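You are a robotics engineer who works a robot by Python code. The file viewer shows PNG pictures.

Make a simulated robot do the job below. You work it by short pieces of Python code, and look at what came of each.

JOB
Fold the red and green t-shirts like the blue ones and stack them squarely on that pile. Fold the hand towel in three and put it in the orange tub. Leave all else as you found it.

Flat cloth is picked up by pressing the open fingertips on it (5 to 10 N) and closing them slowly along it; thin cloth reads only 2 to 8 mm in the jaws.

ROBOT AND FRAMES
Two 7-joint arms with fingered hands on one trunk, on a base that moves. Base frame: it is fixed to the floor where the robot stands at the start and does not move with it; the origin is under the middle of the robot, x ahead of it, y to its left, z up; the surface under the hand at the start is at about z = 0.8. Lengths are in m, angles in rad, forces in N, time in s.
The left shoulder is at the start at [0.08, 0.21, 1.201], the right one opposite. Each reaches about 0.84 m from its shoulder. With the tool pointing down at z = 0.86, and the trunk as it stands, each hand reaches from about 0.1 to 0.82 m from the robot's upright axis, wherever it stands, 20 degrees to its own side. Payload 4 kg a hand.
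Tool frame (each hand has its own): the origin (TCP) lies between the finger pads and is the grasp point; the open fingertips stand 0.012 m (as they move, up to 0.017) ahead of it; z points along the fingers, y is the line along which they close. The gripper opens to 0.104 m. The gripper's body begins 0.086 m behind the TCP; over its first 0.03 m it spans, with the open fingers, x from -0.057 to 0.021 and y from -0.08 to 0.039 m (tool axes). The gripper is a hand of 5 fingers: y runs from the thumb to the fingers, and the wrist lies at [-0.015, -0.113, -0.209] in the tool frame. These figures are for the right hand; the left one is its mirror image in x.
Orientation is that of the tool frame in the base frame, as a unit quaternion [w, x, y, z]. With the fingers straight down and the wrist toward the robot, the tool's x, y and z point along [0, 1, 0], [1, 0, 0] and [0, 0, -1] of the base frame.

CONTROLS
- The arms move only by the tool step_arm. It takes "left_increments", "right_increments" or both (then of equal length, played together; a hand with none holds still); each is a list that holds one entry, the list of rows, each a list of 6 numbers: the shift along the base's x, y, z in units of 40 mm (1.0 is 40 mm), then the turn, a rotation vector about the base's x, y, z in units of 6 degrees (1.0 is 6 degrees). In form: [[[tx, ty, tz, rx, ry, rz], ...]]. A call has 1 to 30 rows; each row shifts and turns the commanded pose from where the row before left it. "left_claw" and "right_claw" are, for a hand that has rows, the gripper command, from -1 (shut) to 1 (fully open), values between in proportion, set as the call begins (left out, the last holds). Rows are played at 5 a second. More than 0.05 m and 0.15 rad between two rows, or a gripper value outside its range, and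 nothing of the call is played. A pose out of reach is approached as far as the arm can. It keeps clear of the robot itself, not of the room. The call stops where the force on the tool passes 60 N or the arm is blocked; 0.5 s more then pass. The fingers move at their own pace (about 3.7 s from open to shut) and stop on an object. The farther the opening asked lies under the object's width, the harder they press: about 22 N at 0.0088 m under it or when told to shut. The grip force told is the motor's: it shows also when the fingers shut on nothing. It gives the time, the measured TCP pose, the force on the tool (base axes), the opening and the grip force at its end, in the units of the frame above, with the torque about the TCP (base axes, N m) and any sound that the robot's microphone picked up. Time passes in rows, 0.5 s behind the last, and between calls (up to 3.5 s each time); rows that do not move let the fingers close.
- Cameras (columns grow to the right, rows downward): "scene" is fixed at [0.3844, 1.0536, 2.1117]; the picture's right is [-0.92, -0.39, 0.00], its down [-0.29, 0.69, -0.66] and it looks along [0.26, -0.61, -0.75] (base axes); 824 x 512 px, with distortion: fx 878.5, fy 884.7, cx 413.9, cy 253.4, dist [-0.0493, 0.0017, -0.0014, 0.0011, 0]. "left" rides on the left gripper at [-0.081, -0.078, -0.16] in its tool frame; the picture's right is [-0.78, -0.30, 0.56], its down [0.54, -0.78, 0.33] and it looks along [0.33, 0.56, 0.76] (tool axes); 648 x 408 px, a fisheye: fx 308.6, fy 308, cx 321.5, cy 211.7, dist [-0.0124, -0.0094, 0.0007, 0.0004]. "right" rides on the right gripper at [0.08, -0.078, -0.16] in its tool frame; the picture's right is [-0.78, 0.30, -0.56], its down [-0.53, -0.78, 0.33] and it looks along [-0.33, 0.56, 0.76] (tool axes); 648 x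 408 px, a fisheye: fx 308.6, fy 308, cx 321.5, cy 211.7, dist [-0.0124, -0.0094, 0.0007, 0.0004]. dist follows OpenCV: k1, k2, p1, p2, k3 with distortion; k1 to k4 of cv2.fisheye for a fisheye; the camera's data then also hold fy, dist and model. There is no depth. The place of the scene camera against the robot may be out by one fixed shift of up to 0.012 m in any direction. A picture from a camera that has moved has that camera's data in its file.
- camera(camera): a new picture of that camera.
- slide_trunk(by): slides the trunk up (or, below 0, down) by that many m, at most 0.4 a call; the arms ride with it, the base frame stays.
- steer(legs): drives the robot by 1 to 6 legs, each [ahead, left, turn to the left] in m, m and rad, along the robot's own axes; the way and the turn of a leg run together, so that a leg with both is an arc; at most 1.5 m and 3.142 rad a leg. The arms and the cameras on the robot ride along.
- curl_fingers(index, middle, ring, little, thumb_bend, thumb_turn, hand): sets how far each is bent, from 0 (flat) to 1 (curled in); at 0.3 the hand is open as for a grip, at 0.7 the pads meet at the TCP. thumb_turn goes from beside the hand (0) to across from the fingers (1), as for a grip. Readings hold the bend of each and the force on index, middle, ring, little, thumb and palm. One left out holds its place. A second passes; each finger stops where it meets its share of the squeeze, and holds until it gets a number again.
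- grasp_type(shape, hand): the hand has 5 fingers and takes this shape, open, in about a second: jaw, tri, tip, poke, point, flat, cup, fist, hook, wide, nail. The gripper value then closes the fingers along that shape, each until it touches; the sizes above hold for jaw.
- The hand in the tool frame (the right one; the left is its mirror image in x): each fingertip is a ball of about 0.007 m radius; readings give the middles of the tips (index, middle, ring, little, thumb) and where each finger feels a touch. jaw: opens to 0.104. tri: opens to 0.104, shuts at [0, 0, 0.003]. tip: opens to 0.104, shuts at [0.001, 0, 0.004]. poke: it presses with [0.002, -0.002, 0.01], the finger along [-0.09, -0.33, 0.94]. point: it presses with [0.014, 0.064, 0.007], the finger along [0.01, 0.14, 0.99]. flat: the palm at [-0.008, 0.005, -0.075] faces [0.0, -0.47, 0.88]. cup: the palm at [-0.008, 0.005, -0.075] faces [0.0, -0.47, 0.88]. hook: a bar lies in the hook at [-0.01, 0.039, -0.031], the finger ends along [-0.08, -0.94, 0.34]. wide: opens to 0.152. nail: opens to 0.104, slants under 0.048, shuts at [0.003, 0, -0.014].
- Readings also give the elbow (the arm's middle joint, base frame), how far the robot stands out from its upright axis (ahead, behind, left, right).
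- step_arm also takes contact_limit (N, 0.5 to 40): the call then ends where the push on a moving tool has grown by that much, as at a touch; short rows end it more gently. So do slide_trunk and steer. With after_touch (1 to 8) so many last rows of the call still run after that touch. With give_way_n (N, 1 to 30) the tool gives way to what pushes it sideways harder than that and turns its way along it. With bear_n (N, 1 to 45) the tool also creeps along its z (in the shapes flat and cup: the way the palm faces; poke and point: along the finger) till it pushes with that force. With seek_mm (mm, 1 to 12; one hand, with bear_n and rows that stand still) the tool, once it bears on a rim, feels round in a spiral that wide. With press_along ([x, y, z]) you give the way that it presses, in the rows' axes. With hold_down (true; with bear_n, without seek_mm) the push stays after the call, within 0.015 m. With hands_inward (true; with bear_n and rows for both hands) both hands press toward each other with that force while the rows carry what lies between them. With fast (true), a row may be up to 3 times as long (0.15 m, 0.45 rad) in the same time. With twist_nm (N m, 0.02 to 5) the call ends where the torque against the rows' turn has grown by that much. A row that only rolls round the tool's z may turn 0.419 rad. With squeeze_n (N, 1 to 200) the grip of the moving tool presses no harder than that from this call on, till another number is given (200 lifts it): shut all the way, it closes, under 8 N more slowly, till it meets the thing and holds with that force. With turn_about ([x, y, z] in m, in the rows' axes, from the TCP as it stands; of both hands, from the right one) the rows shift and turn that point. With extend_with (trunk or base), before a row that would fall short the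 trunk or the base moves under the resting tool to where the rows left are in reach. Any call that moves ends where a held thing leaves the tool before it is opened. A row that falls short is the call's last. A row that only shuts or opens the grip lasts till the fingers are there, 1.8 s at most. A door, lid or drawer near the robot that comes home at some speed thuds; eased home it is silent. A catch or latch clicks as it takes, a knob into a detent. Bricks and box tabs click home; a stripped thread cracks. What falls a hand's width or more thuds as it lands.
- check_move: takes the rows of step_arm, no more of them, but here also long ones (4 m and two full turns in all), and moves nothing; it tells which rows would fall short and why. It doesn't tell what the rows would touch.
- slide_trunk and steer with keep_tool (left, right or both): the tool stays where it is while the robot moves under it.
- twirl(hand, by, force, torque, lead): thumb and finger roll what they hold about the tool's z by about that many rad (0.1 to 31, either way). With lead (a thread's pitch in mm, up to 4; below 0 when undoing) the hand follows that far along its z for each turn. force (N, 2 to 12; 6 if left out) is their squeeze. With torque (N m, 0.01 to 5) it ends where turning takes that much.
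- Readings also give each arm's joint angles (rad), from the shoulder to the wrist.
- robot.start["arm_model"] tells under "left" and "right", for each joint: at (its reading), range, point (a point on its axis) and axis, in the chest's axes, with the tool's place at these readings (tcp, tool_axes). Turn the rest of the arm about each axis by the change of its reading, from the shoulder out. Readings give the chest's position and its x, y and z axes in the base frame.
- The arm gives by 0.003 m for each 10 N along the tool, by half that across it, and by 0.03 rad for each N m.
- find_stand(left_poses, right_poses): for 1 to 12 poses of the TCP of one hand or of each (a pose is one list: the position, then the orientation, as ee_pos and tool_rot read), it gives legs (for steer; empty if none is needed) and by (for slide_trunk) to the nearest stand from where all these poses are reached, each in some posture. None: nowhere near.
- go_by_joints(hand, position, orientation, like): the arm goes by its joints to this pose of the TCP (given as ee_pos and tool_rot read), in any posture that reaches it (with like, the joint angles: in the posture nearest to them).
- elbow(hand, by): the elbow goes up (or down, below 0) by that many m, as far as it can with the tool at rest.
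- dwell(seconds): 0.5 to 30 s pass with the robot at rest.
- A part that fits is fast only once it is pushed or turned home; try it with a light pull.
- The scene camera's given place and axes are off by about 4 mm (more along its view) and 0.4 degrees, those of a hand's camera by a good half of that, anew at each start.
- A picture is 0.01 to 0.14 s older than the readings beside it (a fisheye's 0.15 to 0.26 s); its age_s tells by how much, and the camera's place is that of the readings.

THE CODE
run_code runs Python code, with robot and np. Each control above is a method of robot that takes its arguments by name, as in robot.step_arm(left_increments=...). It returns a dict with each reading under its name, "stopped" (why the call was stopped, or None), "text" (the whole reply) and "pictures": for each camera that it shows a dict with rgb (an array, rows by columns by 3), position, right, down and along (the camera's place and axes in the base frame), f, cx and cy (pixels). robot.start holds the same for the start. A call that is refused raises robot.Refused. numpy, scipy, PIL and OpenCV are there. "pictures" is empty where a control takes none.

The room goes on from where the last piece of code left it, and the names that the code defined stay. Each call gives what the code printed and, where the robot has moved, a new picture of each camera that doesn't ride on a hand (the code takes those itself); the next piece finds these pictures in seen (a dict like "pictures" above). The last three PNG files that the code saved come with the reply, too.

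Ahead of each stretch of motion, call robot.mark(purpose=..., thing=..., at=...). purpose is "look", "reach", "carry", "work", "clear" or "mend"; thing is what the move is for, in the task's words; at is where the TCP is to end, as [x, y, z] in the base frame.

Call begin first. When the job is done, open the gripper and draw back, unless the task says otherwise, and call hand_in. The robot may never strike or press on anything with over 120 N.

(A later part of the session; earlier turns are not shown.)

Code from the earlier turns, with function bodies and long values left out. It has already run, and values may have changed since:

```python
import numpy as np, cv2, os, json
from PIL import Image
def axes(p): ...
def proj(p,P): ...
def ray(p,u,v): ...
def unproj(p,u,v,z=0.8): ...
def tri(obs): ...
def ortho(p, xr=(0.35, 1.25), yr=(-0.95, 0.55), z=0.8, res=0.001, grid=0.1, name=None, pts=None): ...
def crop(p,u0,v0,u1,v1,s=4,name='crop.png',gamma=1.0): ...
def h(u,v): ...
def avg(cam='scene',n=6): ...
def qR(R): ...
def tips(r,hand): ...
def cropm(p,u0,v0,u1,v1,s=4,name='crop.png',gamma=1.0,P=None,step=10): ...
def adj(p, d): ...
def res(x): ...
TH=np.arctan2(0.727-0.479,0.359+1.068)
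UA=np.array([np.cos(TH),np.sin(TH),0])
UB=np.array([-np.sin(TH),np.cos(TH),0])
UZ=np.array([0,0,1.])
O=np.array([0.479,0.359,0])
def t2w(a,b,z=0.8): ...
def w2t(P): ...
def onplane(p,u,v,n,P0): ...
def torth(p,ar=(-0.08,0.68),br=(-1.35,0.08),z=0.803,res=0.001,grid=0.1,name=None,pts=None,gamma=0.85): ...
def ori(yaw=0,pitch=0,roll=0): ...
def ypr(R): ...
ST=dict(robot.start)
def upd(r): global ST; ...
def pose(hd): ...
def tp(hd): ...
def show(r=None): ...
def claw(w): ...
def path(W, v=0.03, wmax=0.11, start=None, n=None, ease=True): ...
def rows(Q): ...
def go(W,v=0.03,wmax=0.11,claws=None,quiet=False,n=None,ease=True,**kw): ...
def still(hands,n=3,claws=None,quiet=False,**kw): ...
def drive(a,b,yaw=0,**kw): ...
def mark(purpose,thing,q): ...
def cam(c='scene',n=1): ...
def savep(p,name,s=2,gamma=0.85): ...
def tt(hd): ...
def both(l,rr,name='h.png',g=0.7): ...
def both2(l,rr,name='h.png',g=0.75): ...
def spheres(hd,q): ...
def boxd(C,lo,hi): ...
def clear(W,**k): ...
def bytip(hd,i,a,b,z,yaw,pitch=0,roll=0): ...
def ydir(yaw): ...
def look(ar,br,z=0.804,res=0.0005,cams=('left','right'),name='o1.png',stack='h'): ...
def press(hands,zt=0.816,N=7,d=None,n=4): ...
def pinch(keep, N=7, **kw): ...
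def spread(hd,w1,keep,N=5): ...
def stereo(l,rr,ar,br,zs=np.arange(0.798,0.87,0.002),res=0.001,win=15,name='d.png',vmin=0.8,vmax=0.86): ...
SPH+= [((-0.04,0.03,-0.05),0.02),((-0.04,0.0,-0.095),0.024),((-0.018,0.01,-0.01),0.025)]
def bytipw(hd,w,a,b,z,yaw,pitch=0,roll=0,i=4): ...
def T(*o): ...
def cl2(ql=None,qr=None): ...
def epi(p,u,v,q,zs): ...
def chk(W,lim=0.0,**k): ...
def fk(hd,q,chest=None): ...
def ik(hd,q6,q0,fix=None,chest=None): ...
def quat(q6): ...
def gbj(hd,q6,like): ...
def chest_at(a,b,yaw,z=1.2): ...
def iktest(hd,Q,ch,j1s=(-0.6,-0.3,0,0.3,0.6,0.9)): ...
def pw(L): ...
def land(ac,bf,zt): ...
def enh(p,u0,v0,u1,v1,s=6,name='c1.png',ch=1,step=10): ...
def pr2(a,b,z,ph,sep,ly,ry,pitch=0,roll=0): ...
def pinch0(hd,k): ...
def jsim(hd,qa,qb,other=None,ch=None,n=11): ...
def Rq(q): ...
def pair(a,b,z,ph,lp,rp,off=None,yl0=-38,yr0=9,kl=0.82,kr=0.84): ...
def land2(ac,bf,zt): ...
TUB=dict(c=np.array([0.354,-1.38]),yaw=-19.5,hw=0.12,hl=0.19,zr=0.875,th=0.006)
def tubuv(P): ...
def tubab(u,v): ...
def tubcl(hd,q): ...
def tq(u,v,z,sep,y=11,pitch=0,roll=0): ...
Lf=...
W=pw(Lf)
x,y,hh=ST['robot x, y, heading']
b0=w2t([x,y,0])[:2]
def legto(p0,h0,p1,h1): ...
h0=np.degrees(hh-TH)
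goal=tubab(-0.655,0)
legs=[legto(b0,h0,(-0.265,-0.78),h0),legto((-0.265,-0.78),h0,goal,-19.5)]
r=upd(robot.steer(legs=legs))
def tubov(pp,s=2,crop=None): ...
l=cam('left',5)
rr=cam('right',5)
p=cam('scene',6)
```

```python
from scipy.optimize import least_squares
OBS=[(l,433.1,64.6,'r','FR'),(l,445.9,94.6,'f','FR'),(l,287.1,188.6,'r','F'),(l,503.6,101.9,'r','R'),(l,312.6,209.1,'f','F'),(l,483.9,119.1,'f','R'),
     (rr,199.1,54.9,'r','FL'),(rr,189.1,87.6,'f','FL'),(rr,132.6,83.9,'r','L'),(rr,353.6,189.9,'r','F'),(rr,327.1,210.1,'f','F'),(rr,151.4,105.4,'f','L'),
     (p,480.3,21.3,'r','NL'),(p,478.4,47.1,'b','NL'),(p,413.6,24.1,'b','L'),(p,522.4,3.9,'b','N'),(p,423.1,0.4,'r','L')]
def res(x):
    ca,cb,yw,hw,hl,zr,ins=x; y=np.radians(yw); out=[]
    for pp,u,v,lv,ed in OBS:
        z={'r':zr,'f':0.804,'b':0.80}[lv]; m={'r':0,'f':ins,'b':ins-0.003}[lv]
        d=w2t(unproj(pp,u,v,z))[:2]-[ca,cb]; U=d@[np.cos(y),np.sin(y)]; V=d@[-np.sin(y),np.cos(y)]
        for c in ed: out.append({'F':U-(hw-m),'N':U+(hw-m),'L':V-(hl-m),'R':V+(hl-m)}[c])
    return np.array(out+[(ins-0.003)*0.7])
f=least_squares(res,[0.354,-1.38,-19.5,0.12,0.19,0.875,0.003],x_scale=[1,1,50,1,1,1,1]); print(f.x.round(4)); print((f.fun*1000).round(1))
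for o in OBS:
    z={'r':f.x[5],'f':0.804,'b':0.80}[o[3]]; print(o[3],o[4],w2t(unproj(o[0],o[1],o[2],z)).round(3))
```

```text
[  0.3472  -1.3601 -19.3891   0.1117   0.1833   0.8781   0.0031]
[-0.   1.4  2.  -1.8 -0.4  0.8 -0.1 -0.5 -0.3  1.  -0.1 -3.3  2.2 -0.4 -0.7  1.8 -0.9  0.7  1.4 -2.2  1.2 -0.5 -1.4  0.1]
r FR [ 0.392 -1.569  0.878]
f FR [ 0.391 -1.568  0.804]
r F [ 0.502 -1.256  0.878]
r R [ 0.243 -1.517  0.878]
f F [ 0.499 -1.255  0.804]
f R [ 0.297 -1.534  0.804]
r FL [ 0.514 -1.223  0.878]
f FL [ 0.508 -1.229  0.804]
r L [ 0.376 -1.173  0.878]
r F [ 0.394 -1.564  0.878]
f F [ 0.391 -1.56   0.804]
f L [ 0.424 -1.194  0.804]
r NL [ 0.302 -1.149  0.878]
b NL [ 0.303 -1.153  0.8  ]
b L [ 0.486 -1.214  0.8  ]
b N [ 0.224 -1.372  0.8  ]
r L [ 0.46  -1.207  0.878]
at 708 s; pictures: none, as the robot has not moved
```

```python
TUB.update(c=np.array([0.3472,-1.3601]),yaw=-19.4,hw=0.1117,hl=0.1833,zr=0.878,th=0.003)
Lf=[tq(-0.11,-0.005,1.04,0.223,11,6,2),tq(-0.055,0,1.0,0.223,11,6,1),tq(-0.053,0,0.935,0.223,11,6,1),
    tq(-0.034,0,0.912,0.223,11,5,1),tq(-0.004,0,0.885,0.223,11,4,1),tq(0.018,0,0.853,0.223,11,3,1),tq(0.024,0,0.828,0.223,11,2,1)]
for q in Lf: print(np.round(q[0],3),tubcl('left',q[0]),tubcl('right',q[1]))
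print(chk(pw(Lf),v=0.02))
for c,r_ in SPH: print(np.round(c,3),r_)
```

```text
[  0.279  -1.223   1.04  -30.4     6.     -2.   ] {'near': 0.148, 'far': 0.244, 'L': 0.157, 'R': 0.324} {'near': 0.148, 'far': 0.244, 'L': 0.332, 'R': 0.154}
[  0.332  -1.237   1.    -30.4     6.     -1.   ] {'near': 0.123, 'far': 0.176, 'L': 0.118, 'R': 0.31} {'near': 0.123, 'far': 0.176, 'L': 0.31, 'R': 0.118}
[  0.334  -1.237   0.935 -30.4     6.     -1.   ] {'near': 0.071, 'far': 0.137, 'L': 0.061, 'R': 0.29} {'near': 0.071, 'far': 0.137, 'L': 0.29, 'R': 0.061}
[  0.352  -1.244   0.912 -30.4     5.     -1.   ] {'near': 0.072, 'far': 0.106, 'L': 0.044, 'R': 0.274} {'near': 0.072, 'far': 0.106, 'L': 0.274, 'R': 0.044}
[  0.38   -1.254   0.885 -30.4     4.     -1.   ] {'near': 0.062, 'far': 0.065, 'L': 0.031, 'R': 0.257} {'near': 0.062, 'far': 0.065, 'L': 0.257, 'R': 0.031}
[  0.401  -1.261   0.853 -30.4     3.     -1.   ] {'near': 0.061, 'far': 0.028, 'L': 0.023, 'R': 0.24} {'near': 0.061, 'far': 0.028, 'L': 0.24, 'R': 0.023}
[  0.407  -1.263   0.828 -30.4     2.     -1.   ] {'near': 0.062, 'far': 0.014, 'L': 0.014, 'R': 0.228} {'near': 0.062, 'far': 0.014, 'L': 0.228, 'R': 0.014}
clear {'left': {'shelf': np.float64(0.18), 'wall': np.float64(0.122), 'table': np.float64(0.013)}, 'right': {'shelf': np.float64(0.423), 'wall': np.float64(0.202), 'table': np.float64(0.013)}, 'hands': np.float64(0.044)}
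20 rows: every row is in reach
True
[-0.015 -0.113 -0.209] 0.065
[-0.015 -0.071 -0.153] 0.048
[-0.018 -0.03  -0.11 ] 0.045
[-0.018  0.01  -0.09 ] 0.04
[ 0.08  -0.078 -0.165] 0.03
[-0.015  0.04  -0.05 ] 0.03
[ 0.   -0.05 -0.06] 0.02
[-0.04  0.03 -0.05] 0.02
[-0.04   0.    -0.095] 0.024
[-0.018  0.01  -0.01 ] 0.025
at 708 s; pictures: scene
```

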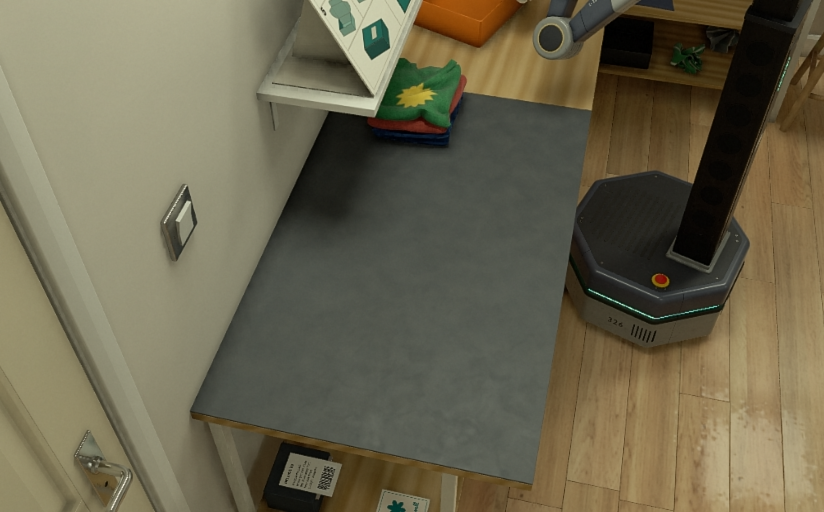

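```python
mark('carry','hand towel',Lf[-1][0])
go(pw(Lf[:3]),v=0.018)
l=cam('left',4); rr=cam('right',4)
im=np.hstack([tubov(l,2,(40,0,608,408)),tubov(rr,2,(40,0,608,408))]); im=(255*(im/255.)**0.75).astype(np.uint8)
Image.fromarray(im).save('h.png')
p=cam('scene',5); Image.fromarray(tubov(p,7,(390,0,560,70))).save('e3.png')
```

```text
stopped: None t 711.3
left [ 0.3341 -1.237   0.935 ] [-30.6   5.9  -1. ] F [-0.3, -1.4, -0.5] open 0.0 grip 22.2 ff [0.0, 0.0, 0.0, 0.0, 0.0, 0.0] elb [ 0.07 -0.96  0.96]
right [ 0.2605 -1.4472  0.935 ] [-8.3  6.1  1. ] F [0.3, 0.4, 0.1] open 0.0 grip 22.0 ff [0.0, 0.0, 0.0, 0.0, 0.1, 0.1] elb [-0.11 -1.5   0.95]
base [-0.257 -1.177] -18.5 chest z 1.197
at 712 s; pictures: scene, e3.png
```

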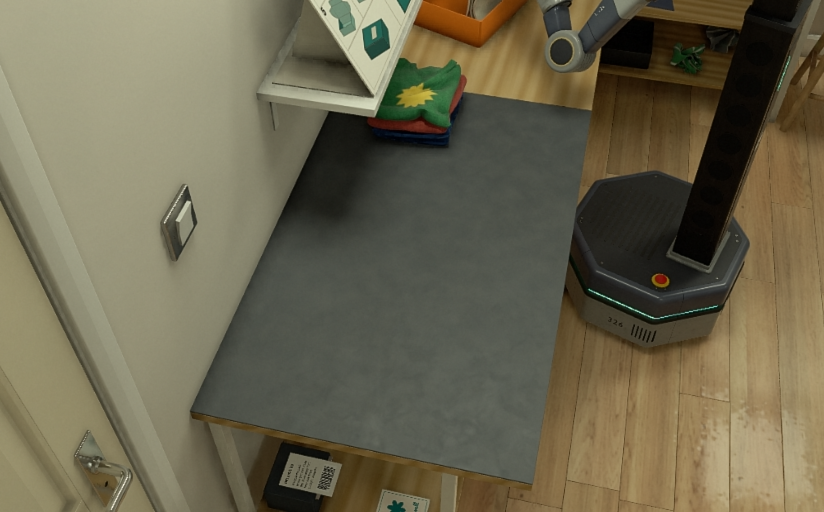

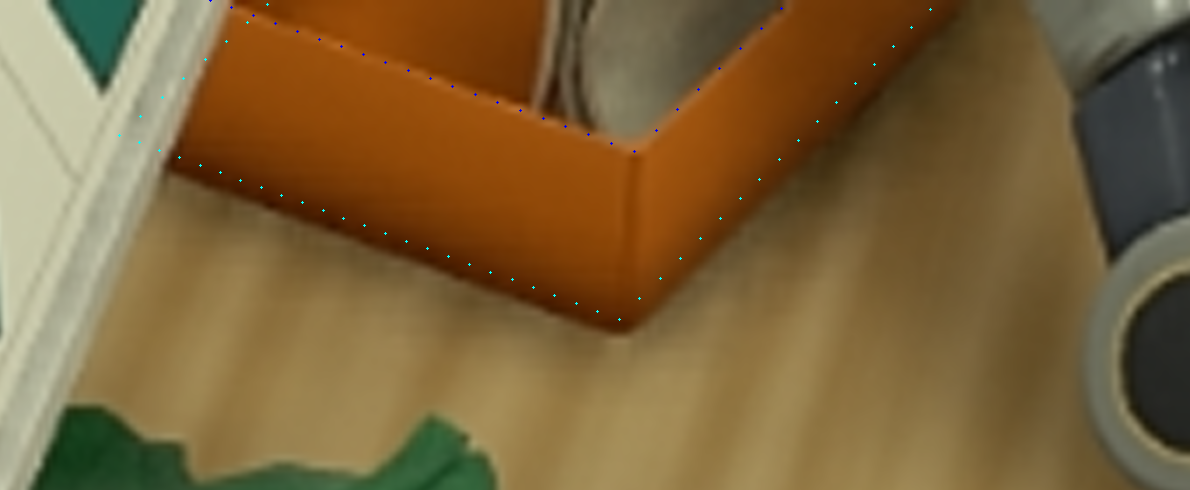

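```python
Image.fromarray(im).resize((1704,612),Image.BICUBIC).save('h.png')
```

```text
at 712 s; pictures: h.png
```

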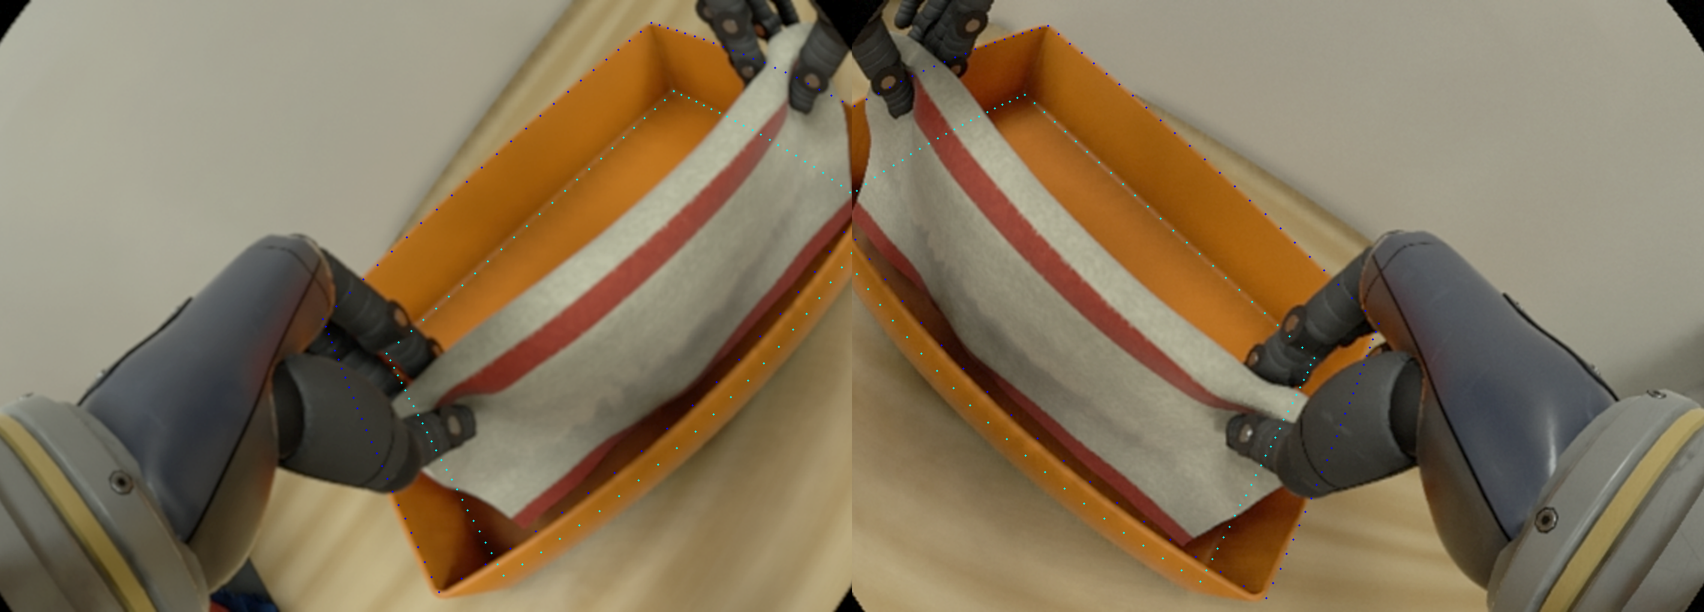

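```python
L2=[tq(-0.047,0,0.919,0.223,11,6,1),tq(-0.031,0,0.904,0.223,11,5,1),tq(-0.003,0,0.882,0.223,11,4,1),tq(0.019,0,0.853,0.223,11,3,1),tq(0.025,0,0.829,0.223,11,2,1)]
mark('carry','hand towel',L2[-1][0])
go(pw(L2),v=0.012)
l=cam('left',4); rr=cam('right',4); both2(l,rr)
p=cam('scene',5); Image.fromarray(tubov(p,7,(390,0,560,70))).save('e3.png')
def tubortho(pp,z=0.815,res=0.0005):
    us=np.arange(0.15,-0.15,-res); vs=np.arange(0.21,-0.21,-res); V,U=np.meshgrid(vs,us); y=np.radians(TUB['yaw'])
    A=TUB['c'][0]+U*np.cos(y)-V*np.sin(y); B=TUB['c'][1]+U*np.sin(y)+V*np.cos(y)
    uv=proj(pp,O+A[...,None]*UA+B[...,None]*UB+z*UZ).astype(np.float32)
    im=cv2.remap(pp['rgb'],uv[...,0],uv[...,1],cv2.INTER_CUBIC); im=np.ascontiguousarray((255*(im/255.)**0.7).astype(np.uint8)); ov=im.copy()
    for u in np.arange(-0.1,0.11,0.05): r_=int(round((0.15-u)/res)); cv2.line(ov,(0,r_),(im.shape[1],r_),(255,255,255),1)
    for v in np.arange(-0.2,0.21,0.05): c_=int(round((0.21-v)/res)); cv2.line(ov,(c_,0),(c_,im.shape[0]),(255,255,255),1)
    im=cv2.addWeighted(im,0.75,ov,0.25,0)
    for u in np.arange(-0.1,0.11,0.05): cv2.putText(im,f'{u:.2f}',(2,int((0.15-u)/res)-3),0,0.45,(0,255,255),1)
    for v in np.arange(-0.2,0.21,0.05): cv2.putText(im,f'{v:.2f}',(int((0.21-v)/res)+2,12),0,0.45,(0,255,255),1)
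    return im
Image.fromarray(np.hstack([tubortho(l),tubortho(rr)])).save('o1.png')
```

```text
stopped: None t 715.1
left [ 0.4078 -1.2626  0.8298] [-30.2   2.4  -0.8] F [0.3, -1.5, 1.3] open 0.0 grip 21.9 ff [0.1, 0.0, 0.1, 0.1, 0.1, 0.0] elb [ 0.09 -0.99  0.98]
right [ 0.3337 -1.4729  0.8293] [-8.4  1.9  0.9] F [0.6, -0.5, 0.6] open 0.0 grip 22.2 ff [0.1, 0.0, 0.1, 0.0, 0.0, 0.0] elb [-0.08 -1.5   0.96]
base [-0.257 -1.177] -18.5 chest z 1.1976
at 715 s; pictures: scene, h.png, e3.png, o1.png
```

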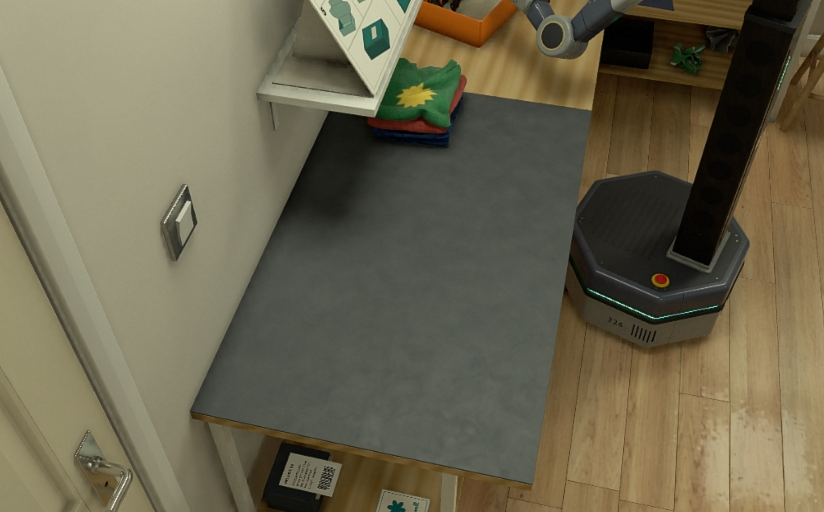

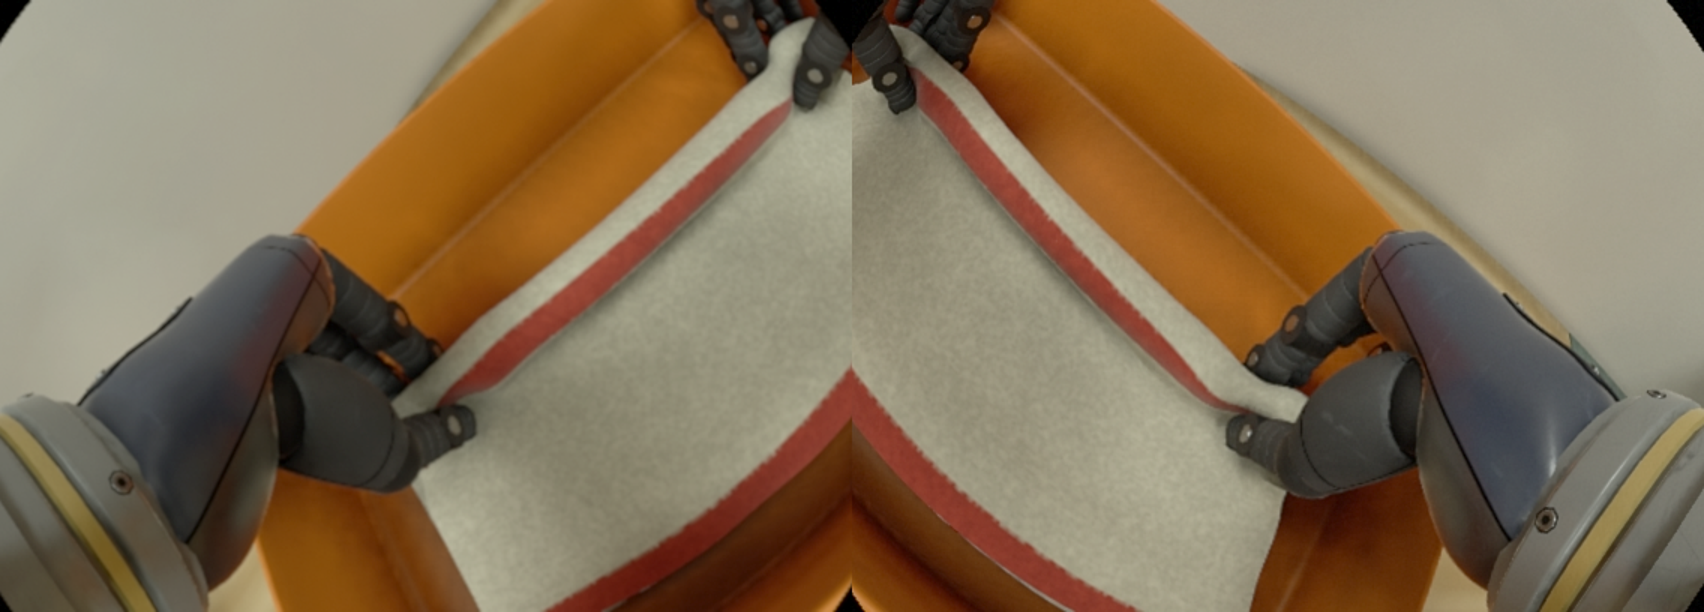

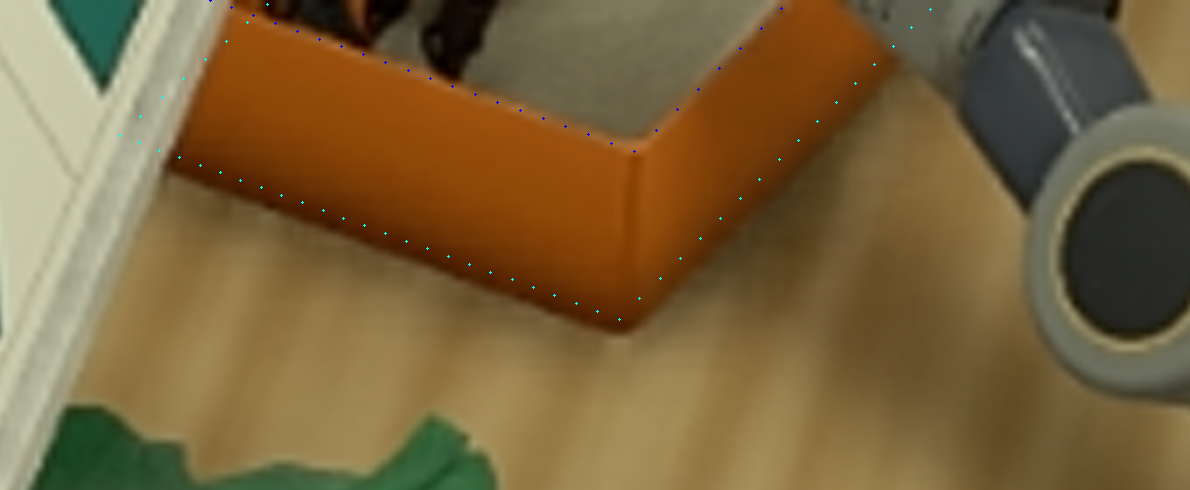

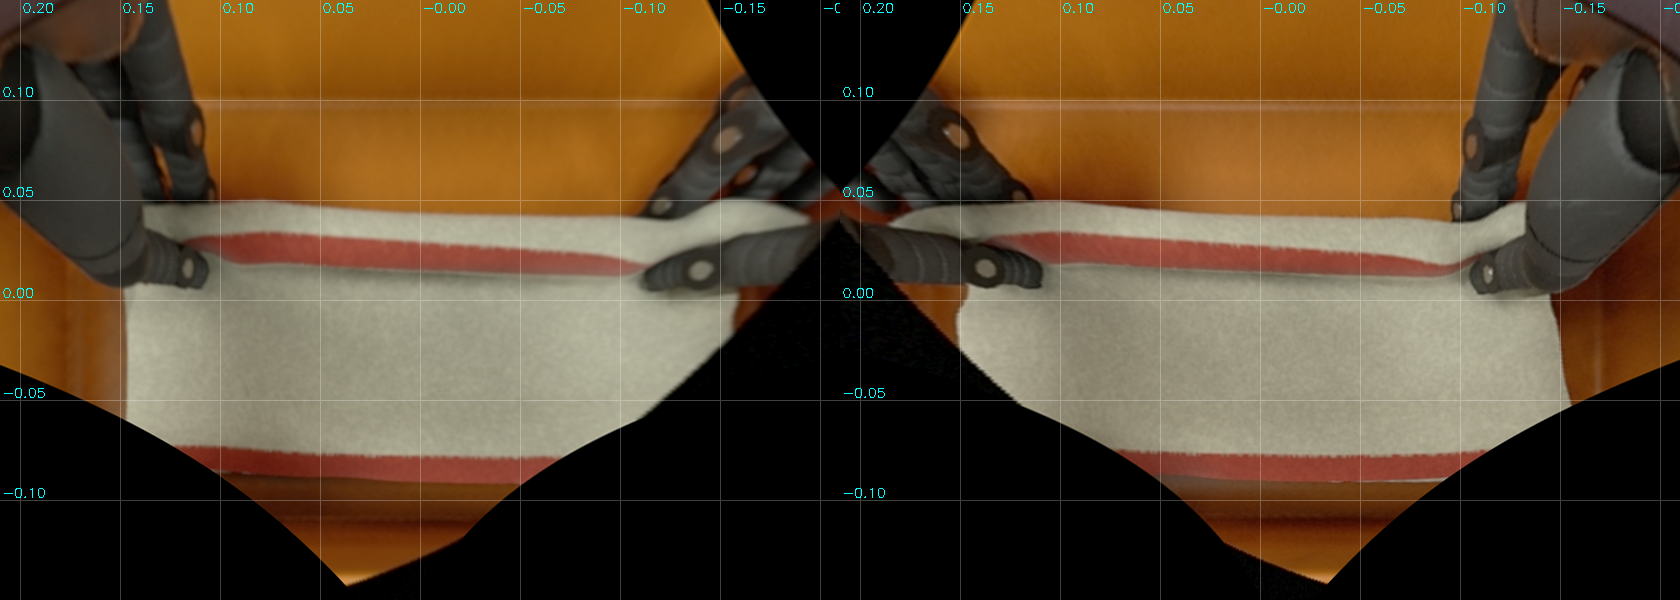

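```python
q=tq(0.030,0,0.840,0.223,11,3,1); print(tubcl('left',q[0]),tubcl('right',q[1]))
mark('clear','hand towel',q[0])
q0=tq(0.027,0,0.830,0.223,11,2,1)
go(pw([q0,q]),n=8,claws={'left':claw(0.05),'right':claw(0.05)})
l=cam('left',4); rr=cam('right',4); both2(l,rr)
Image.fromarray(np.hstack([tubortho(l),tubortho(rr)])).save('o1.png')
print(tubuv(tt('left')).round(3)); print(tubuv(tt('right')).round(3))
```

```text
{'near': 0.069, 'far': 0.011, 'L': 0.016, 'R': 0.234} {'near': 0.069, 'far': 0.011, 'L': 0.234, 'R': 0.016}
stopped: None t 717.1
left [ 0.4124 -1.2647  0.8389] [-30.6   2.5  -1.2] F [0.0, -0.8, -0.2] open 0.0502 grip 0.0 ff [0.0, 0.0, 0.1, 0.1, 0.0, 0.0] elb [ 0.09 -0.99  0.98]
right [ 0.3381 -1.476   0.8398] [-8.4  2.8  1.3] F [-0.9, 0.5, 1.0] open 0.0508 grip 0.0 ff [0.0, 0.0, 0.0, 0.0, 0.0, 0.0] elb [-0.08 -1.5   0.97]
base [-0.257 -1.177] -18.5 chest z 1.1976
[[ 0.061  0.099  0.837]
 [ 0.063  0.116  0.836]
 [ 0.067  0.132  0.84 ]
 [ 0.072  0.147  0.852]
 [-0.002  0.118  0.835]]
[[ 0.06  -0.1    0.837]
 [ 0.063 -0.117  0.838]
 [ 0.066 -0.134  0.84 ]
 [ 0.071 -0.149  0.852]
 [-0.003 -0.118  0.836]]
at 717 s; pictures: scene, h.png, o1.png
```

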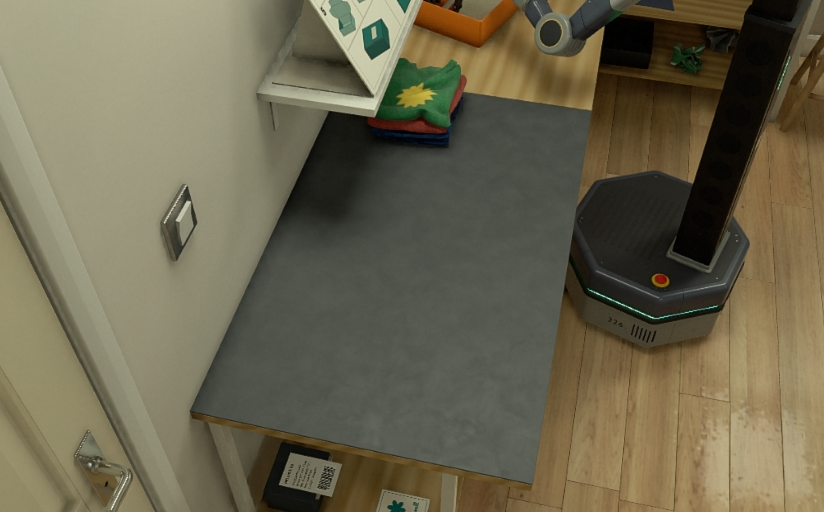

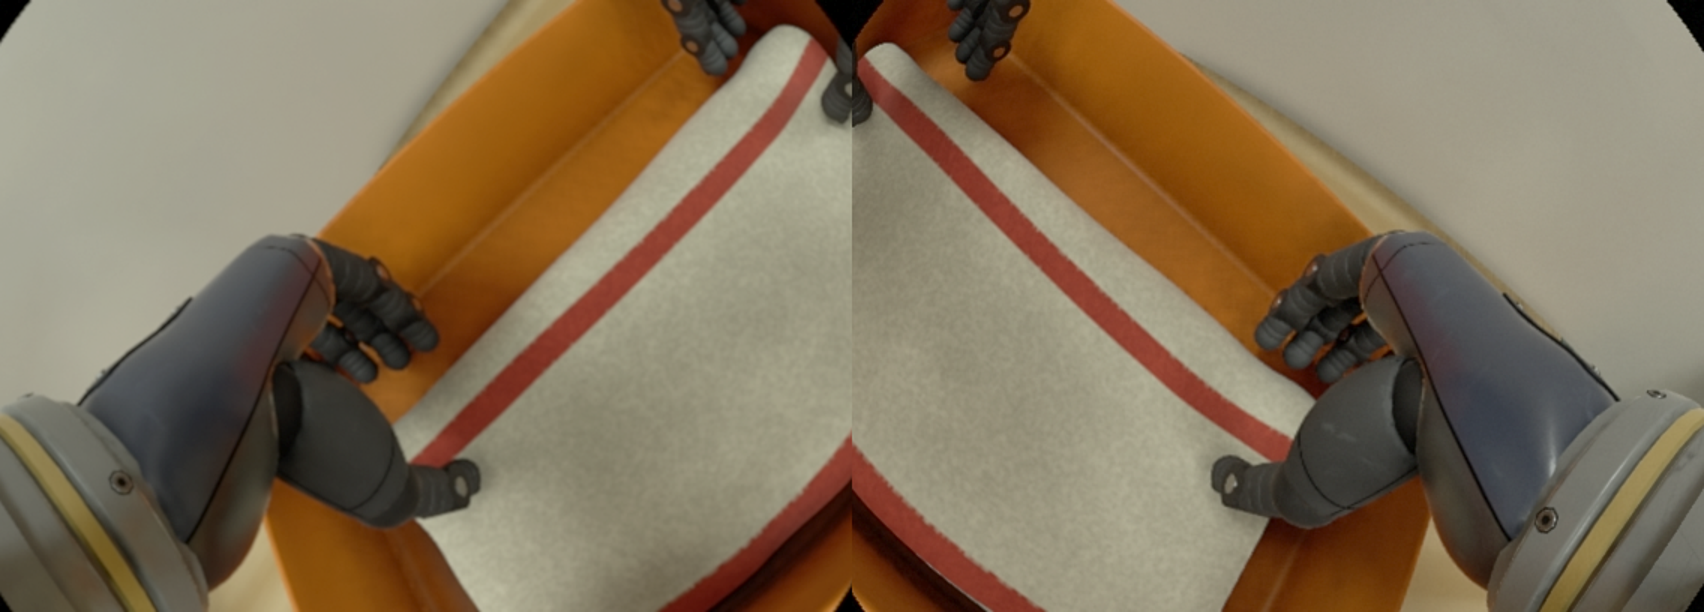

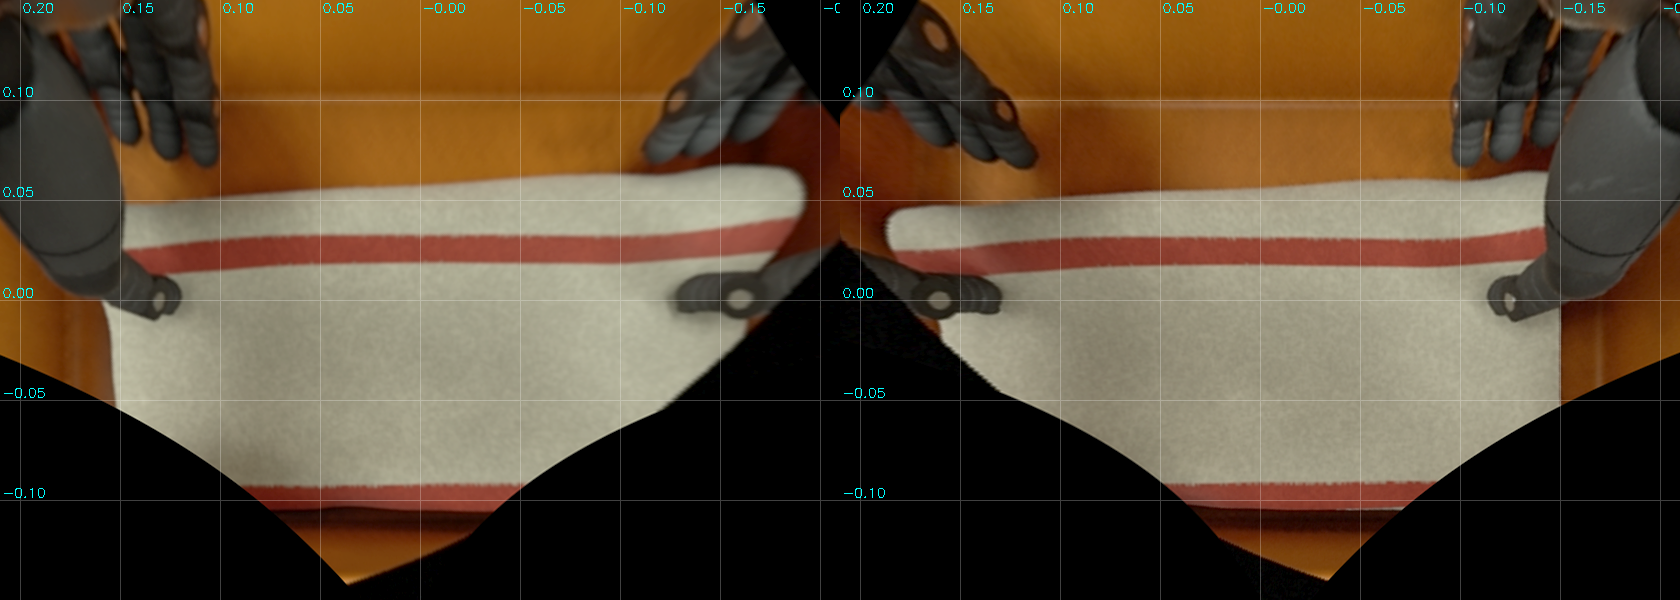

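```python
L3=[tq(0.027,0,0.885,0.223,11,3,1),tq(0.005,0,0.94,0.235,10,4,1),tq(-0.04,0,1.0,0.28,5,6,0)]
for q in L3: print(tubcl('left',q[0]),tubcl('right',q[1]))
if chk(pw(L3),v=0.025):
    mark('clear','hand towel',L3[-1][0])
    go(pw(L3),v=0.025)
    l=cam('left',5); rr=cam('right',5); both2(l,rr)
    Image.fromarray(np.hstack([tubortho(l,0.82),tubortho(rr,0.82)])).save('o1.png')
```

```text
{'near': 0.086, 'far': 0.042, 'L': 0.031, 'R': 0.258} {'near': 0.086, 'far': 0.042, 'L': 0.258, 'R': 0.031}
{'near': 0.113, 'far': 0.092, 'L': 0.061, 'R': 0.295} {'near': 0.113, 'far': 0.092, 'L': 0.295, 'R': 0.061}
{'near': 0.13, 'far': 0.167, 'L': 0.11, 'R': 0.338} {'near': 0.13, 'far': 0.167, 'L': 0.338, 'R': 0.11}
clear {'left': {'shelf': np.float64(0.173), 'wall': np.float64(0.117), 'table': np.float64(0.024)}, 'right': {'shelf': np.float64(0.423), 'wall': np.float64(0.197), 'table': np.float64(0.025)}, 'hands': np.float64(0.045)}
9 rows: every row is in reach
stopped: None t 719.5
left [ 0.3562 -1.2146  1.0001] [-24.1   6.3   0. ] F [0.4, -0.8, -0.8] open 0.0502 grip 0.0 ff [0.0, 0.0, 0.0, 0.1, 0.0, 0.1] elb [ 0.11 -0.96  1.  ]
right [ 0.2636 -1.479   0.9996] [-14.3   6.2  -0.1] F [-0.3, -0.4, -0.7] open 0.0508 grip 0.0 ff [0.0, 0.0, 0.1, 0.0, 0.1, 0.0] elb [-0.08 -1.52  0.98]
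base [-0.257 -1.177] -18.5 chest z 1.1977
at 720 s; pictures: scene, h.png, o1.png
```

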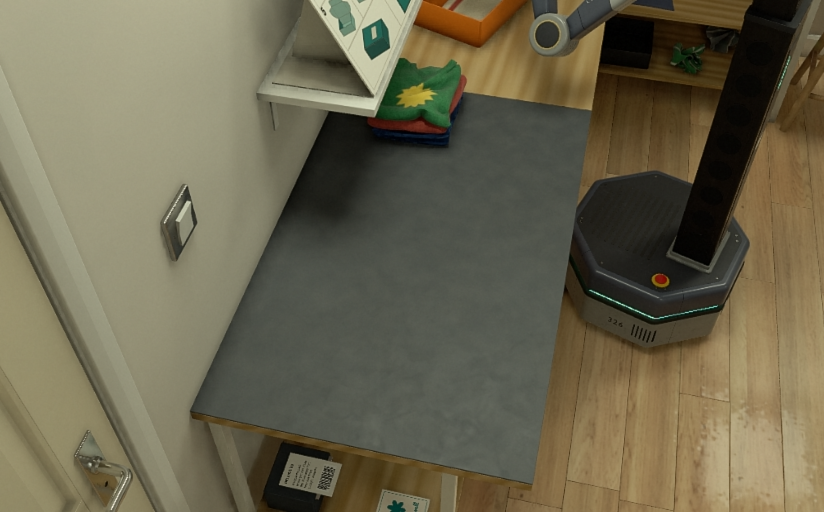

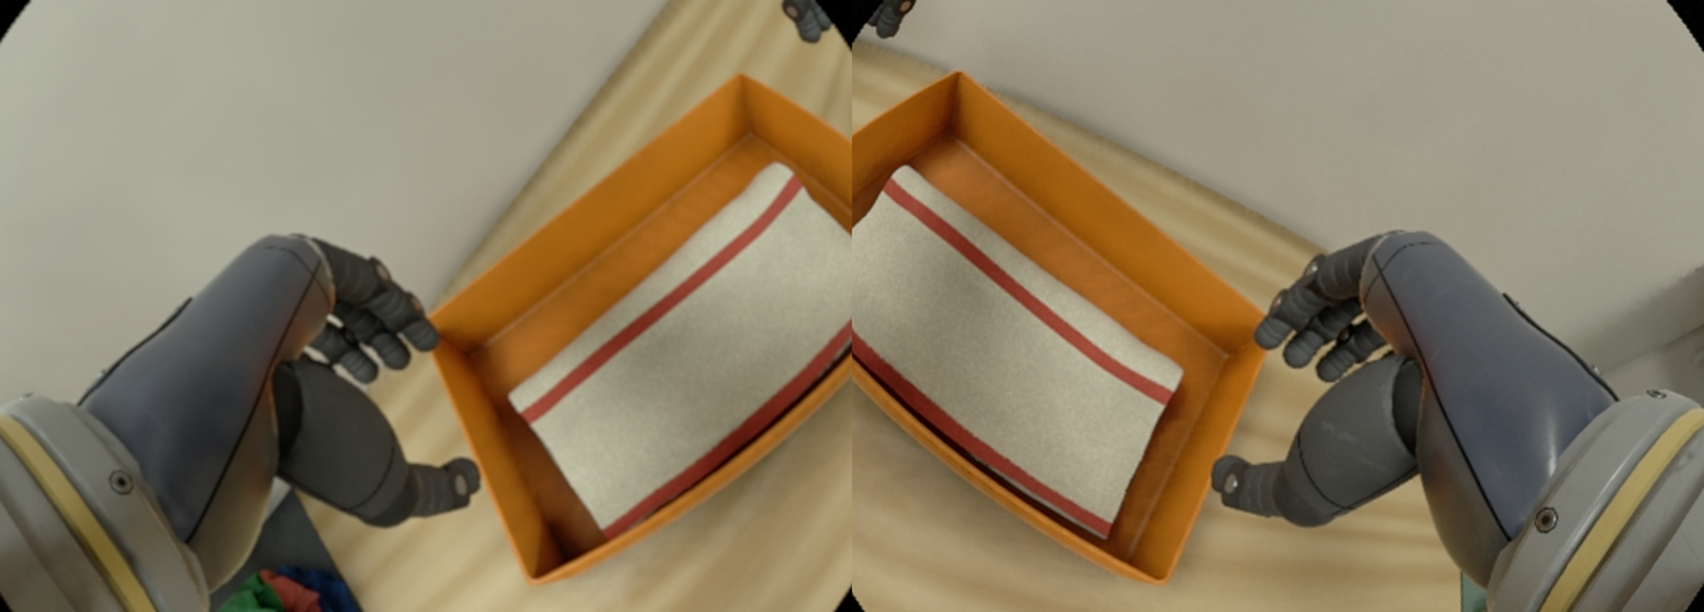

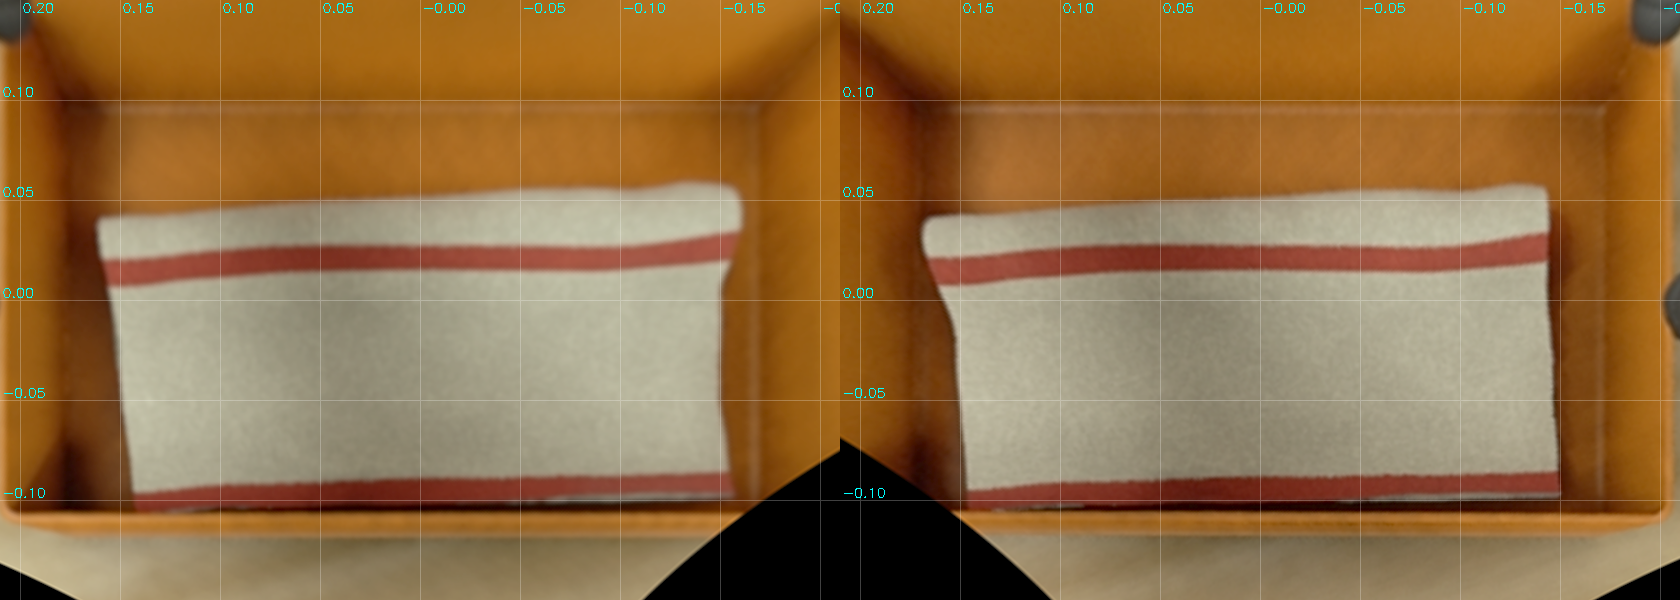

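```python
def hp(x,y,right=False): return (40+(x-(852 if right else 0))/1.5, y/1.5)
print('stripe L end',T((l,*hp(527,418)),(rr,*hp(888,184,True))))
print('stripe R end',T((l,*hp(799,181)),(rr,*hp(1169,399,True))))
p=cam('scene',12); enh(p,350,40,490,165,8,'e1.png')
Image.fromarray(p['rgb'][30:175,330:510]).resize((1260,1015),Image.LANCZOS).save('e2.png')
s0=robot.start['pictures']['scene']['rgb']
Image.fromarray(np.vstack([s0,p['rgb']])).resize((1236,1536),Image.BICUBIC).save('s.png')
```

```text
stripe L end (array([ 0.4045, -1.2195,  0.8334]), [0.0013, 0.0013])
stripe R end (array([ 0.3126, -1.4937,  0.8476]), [0.0004, 0.0004])
at 720 s; pictures: e1.png, e2.png, s.png
```

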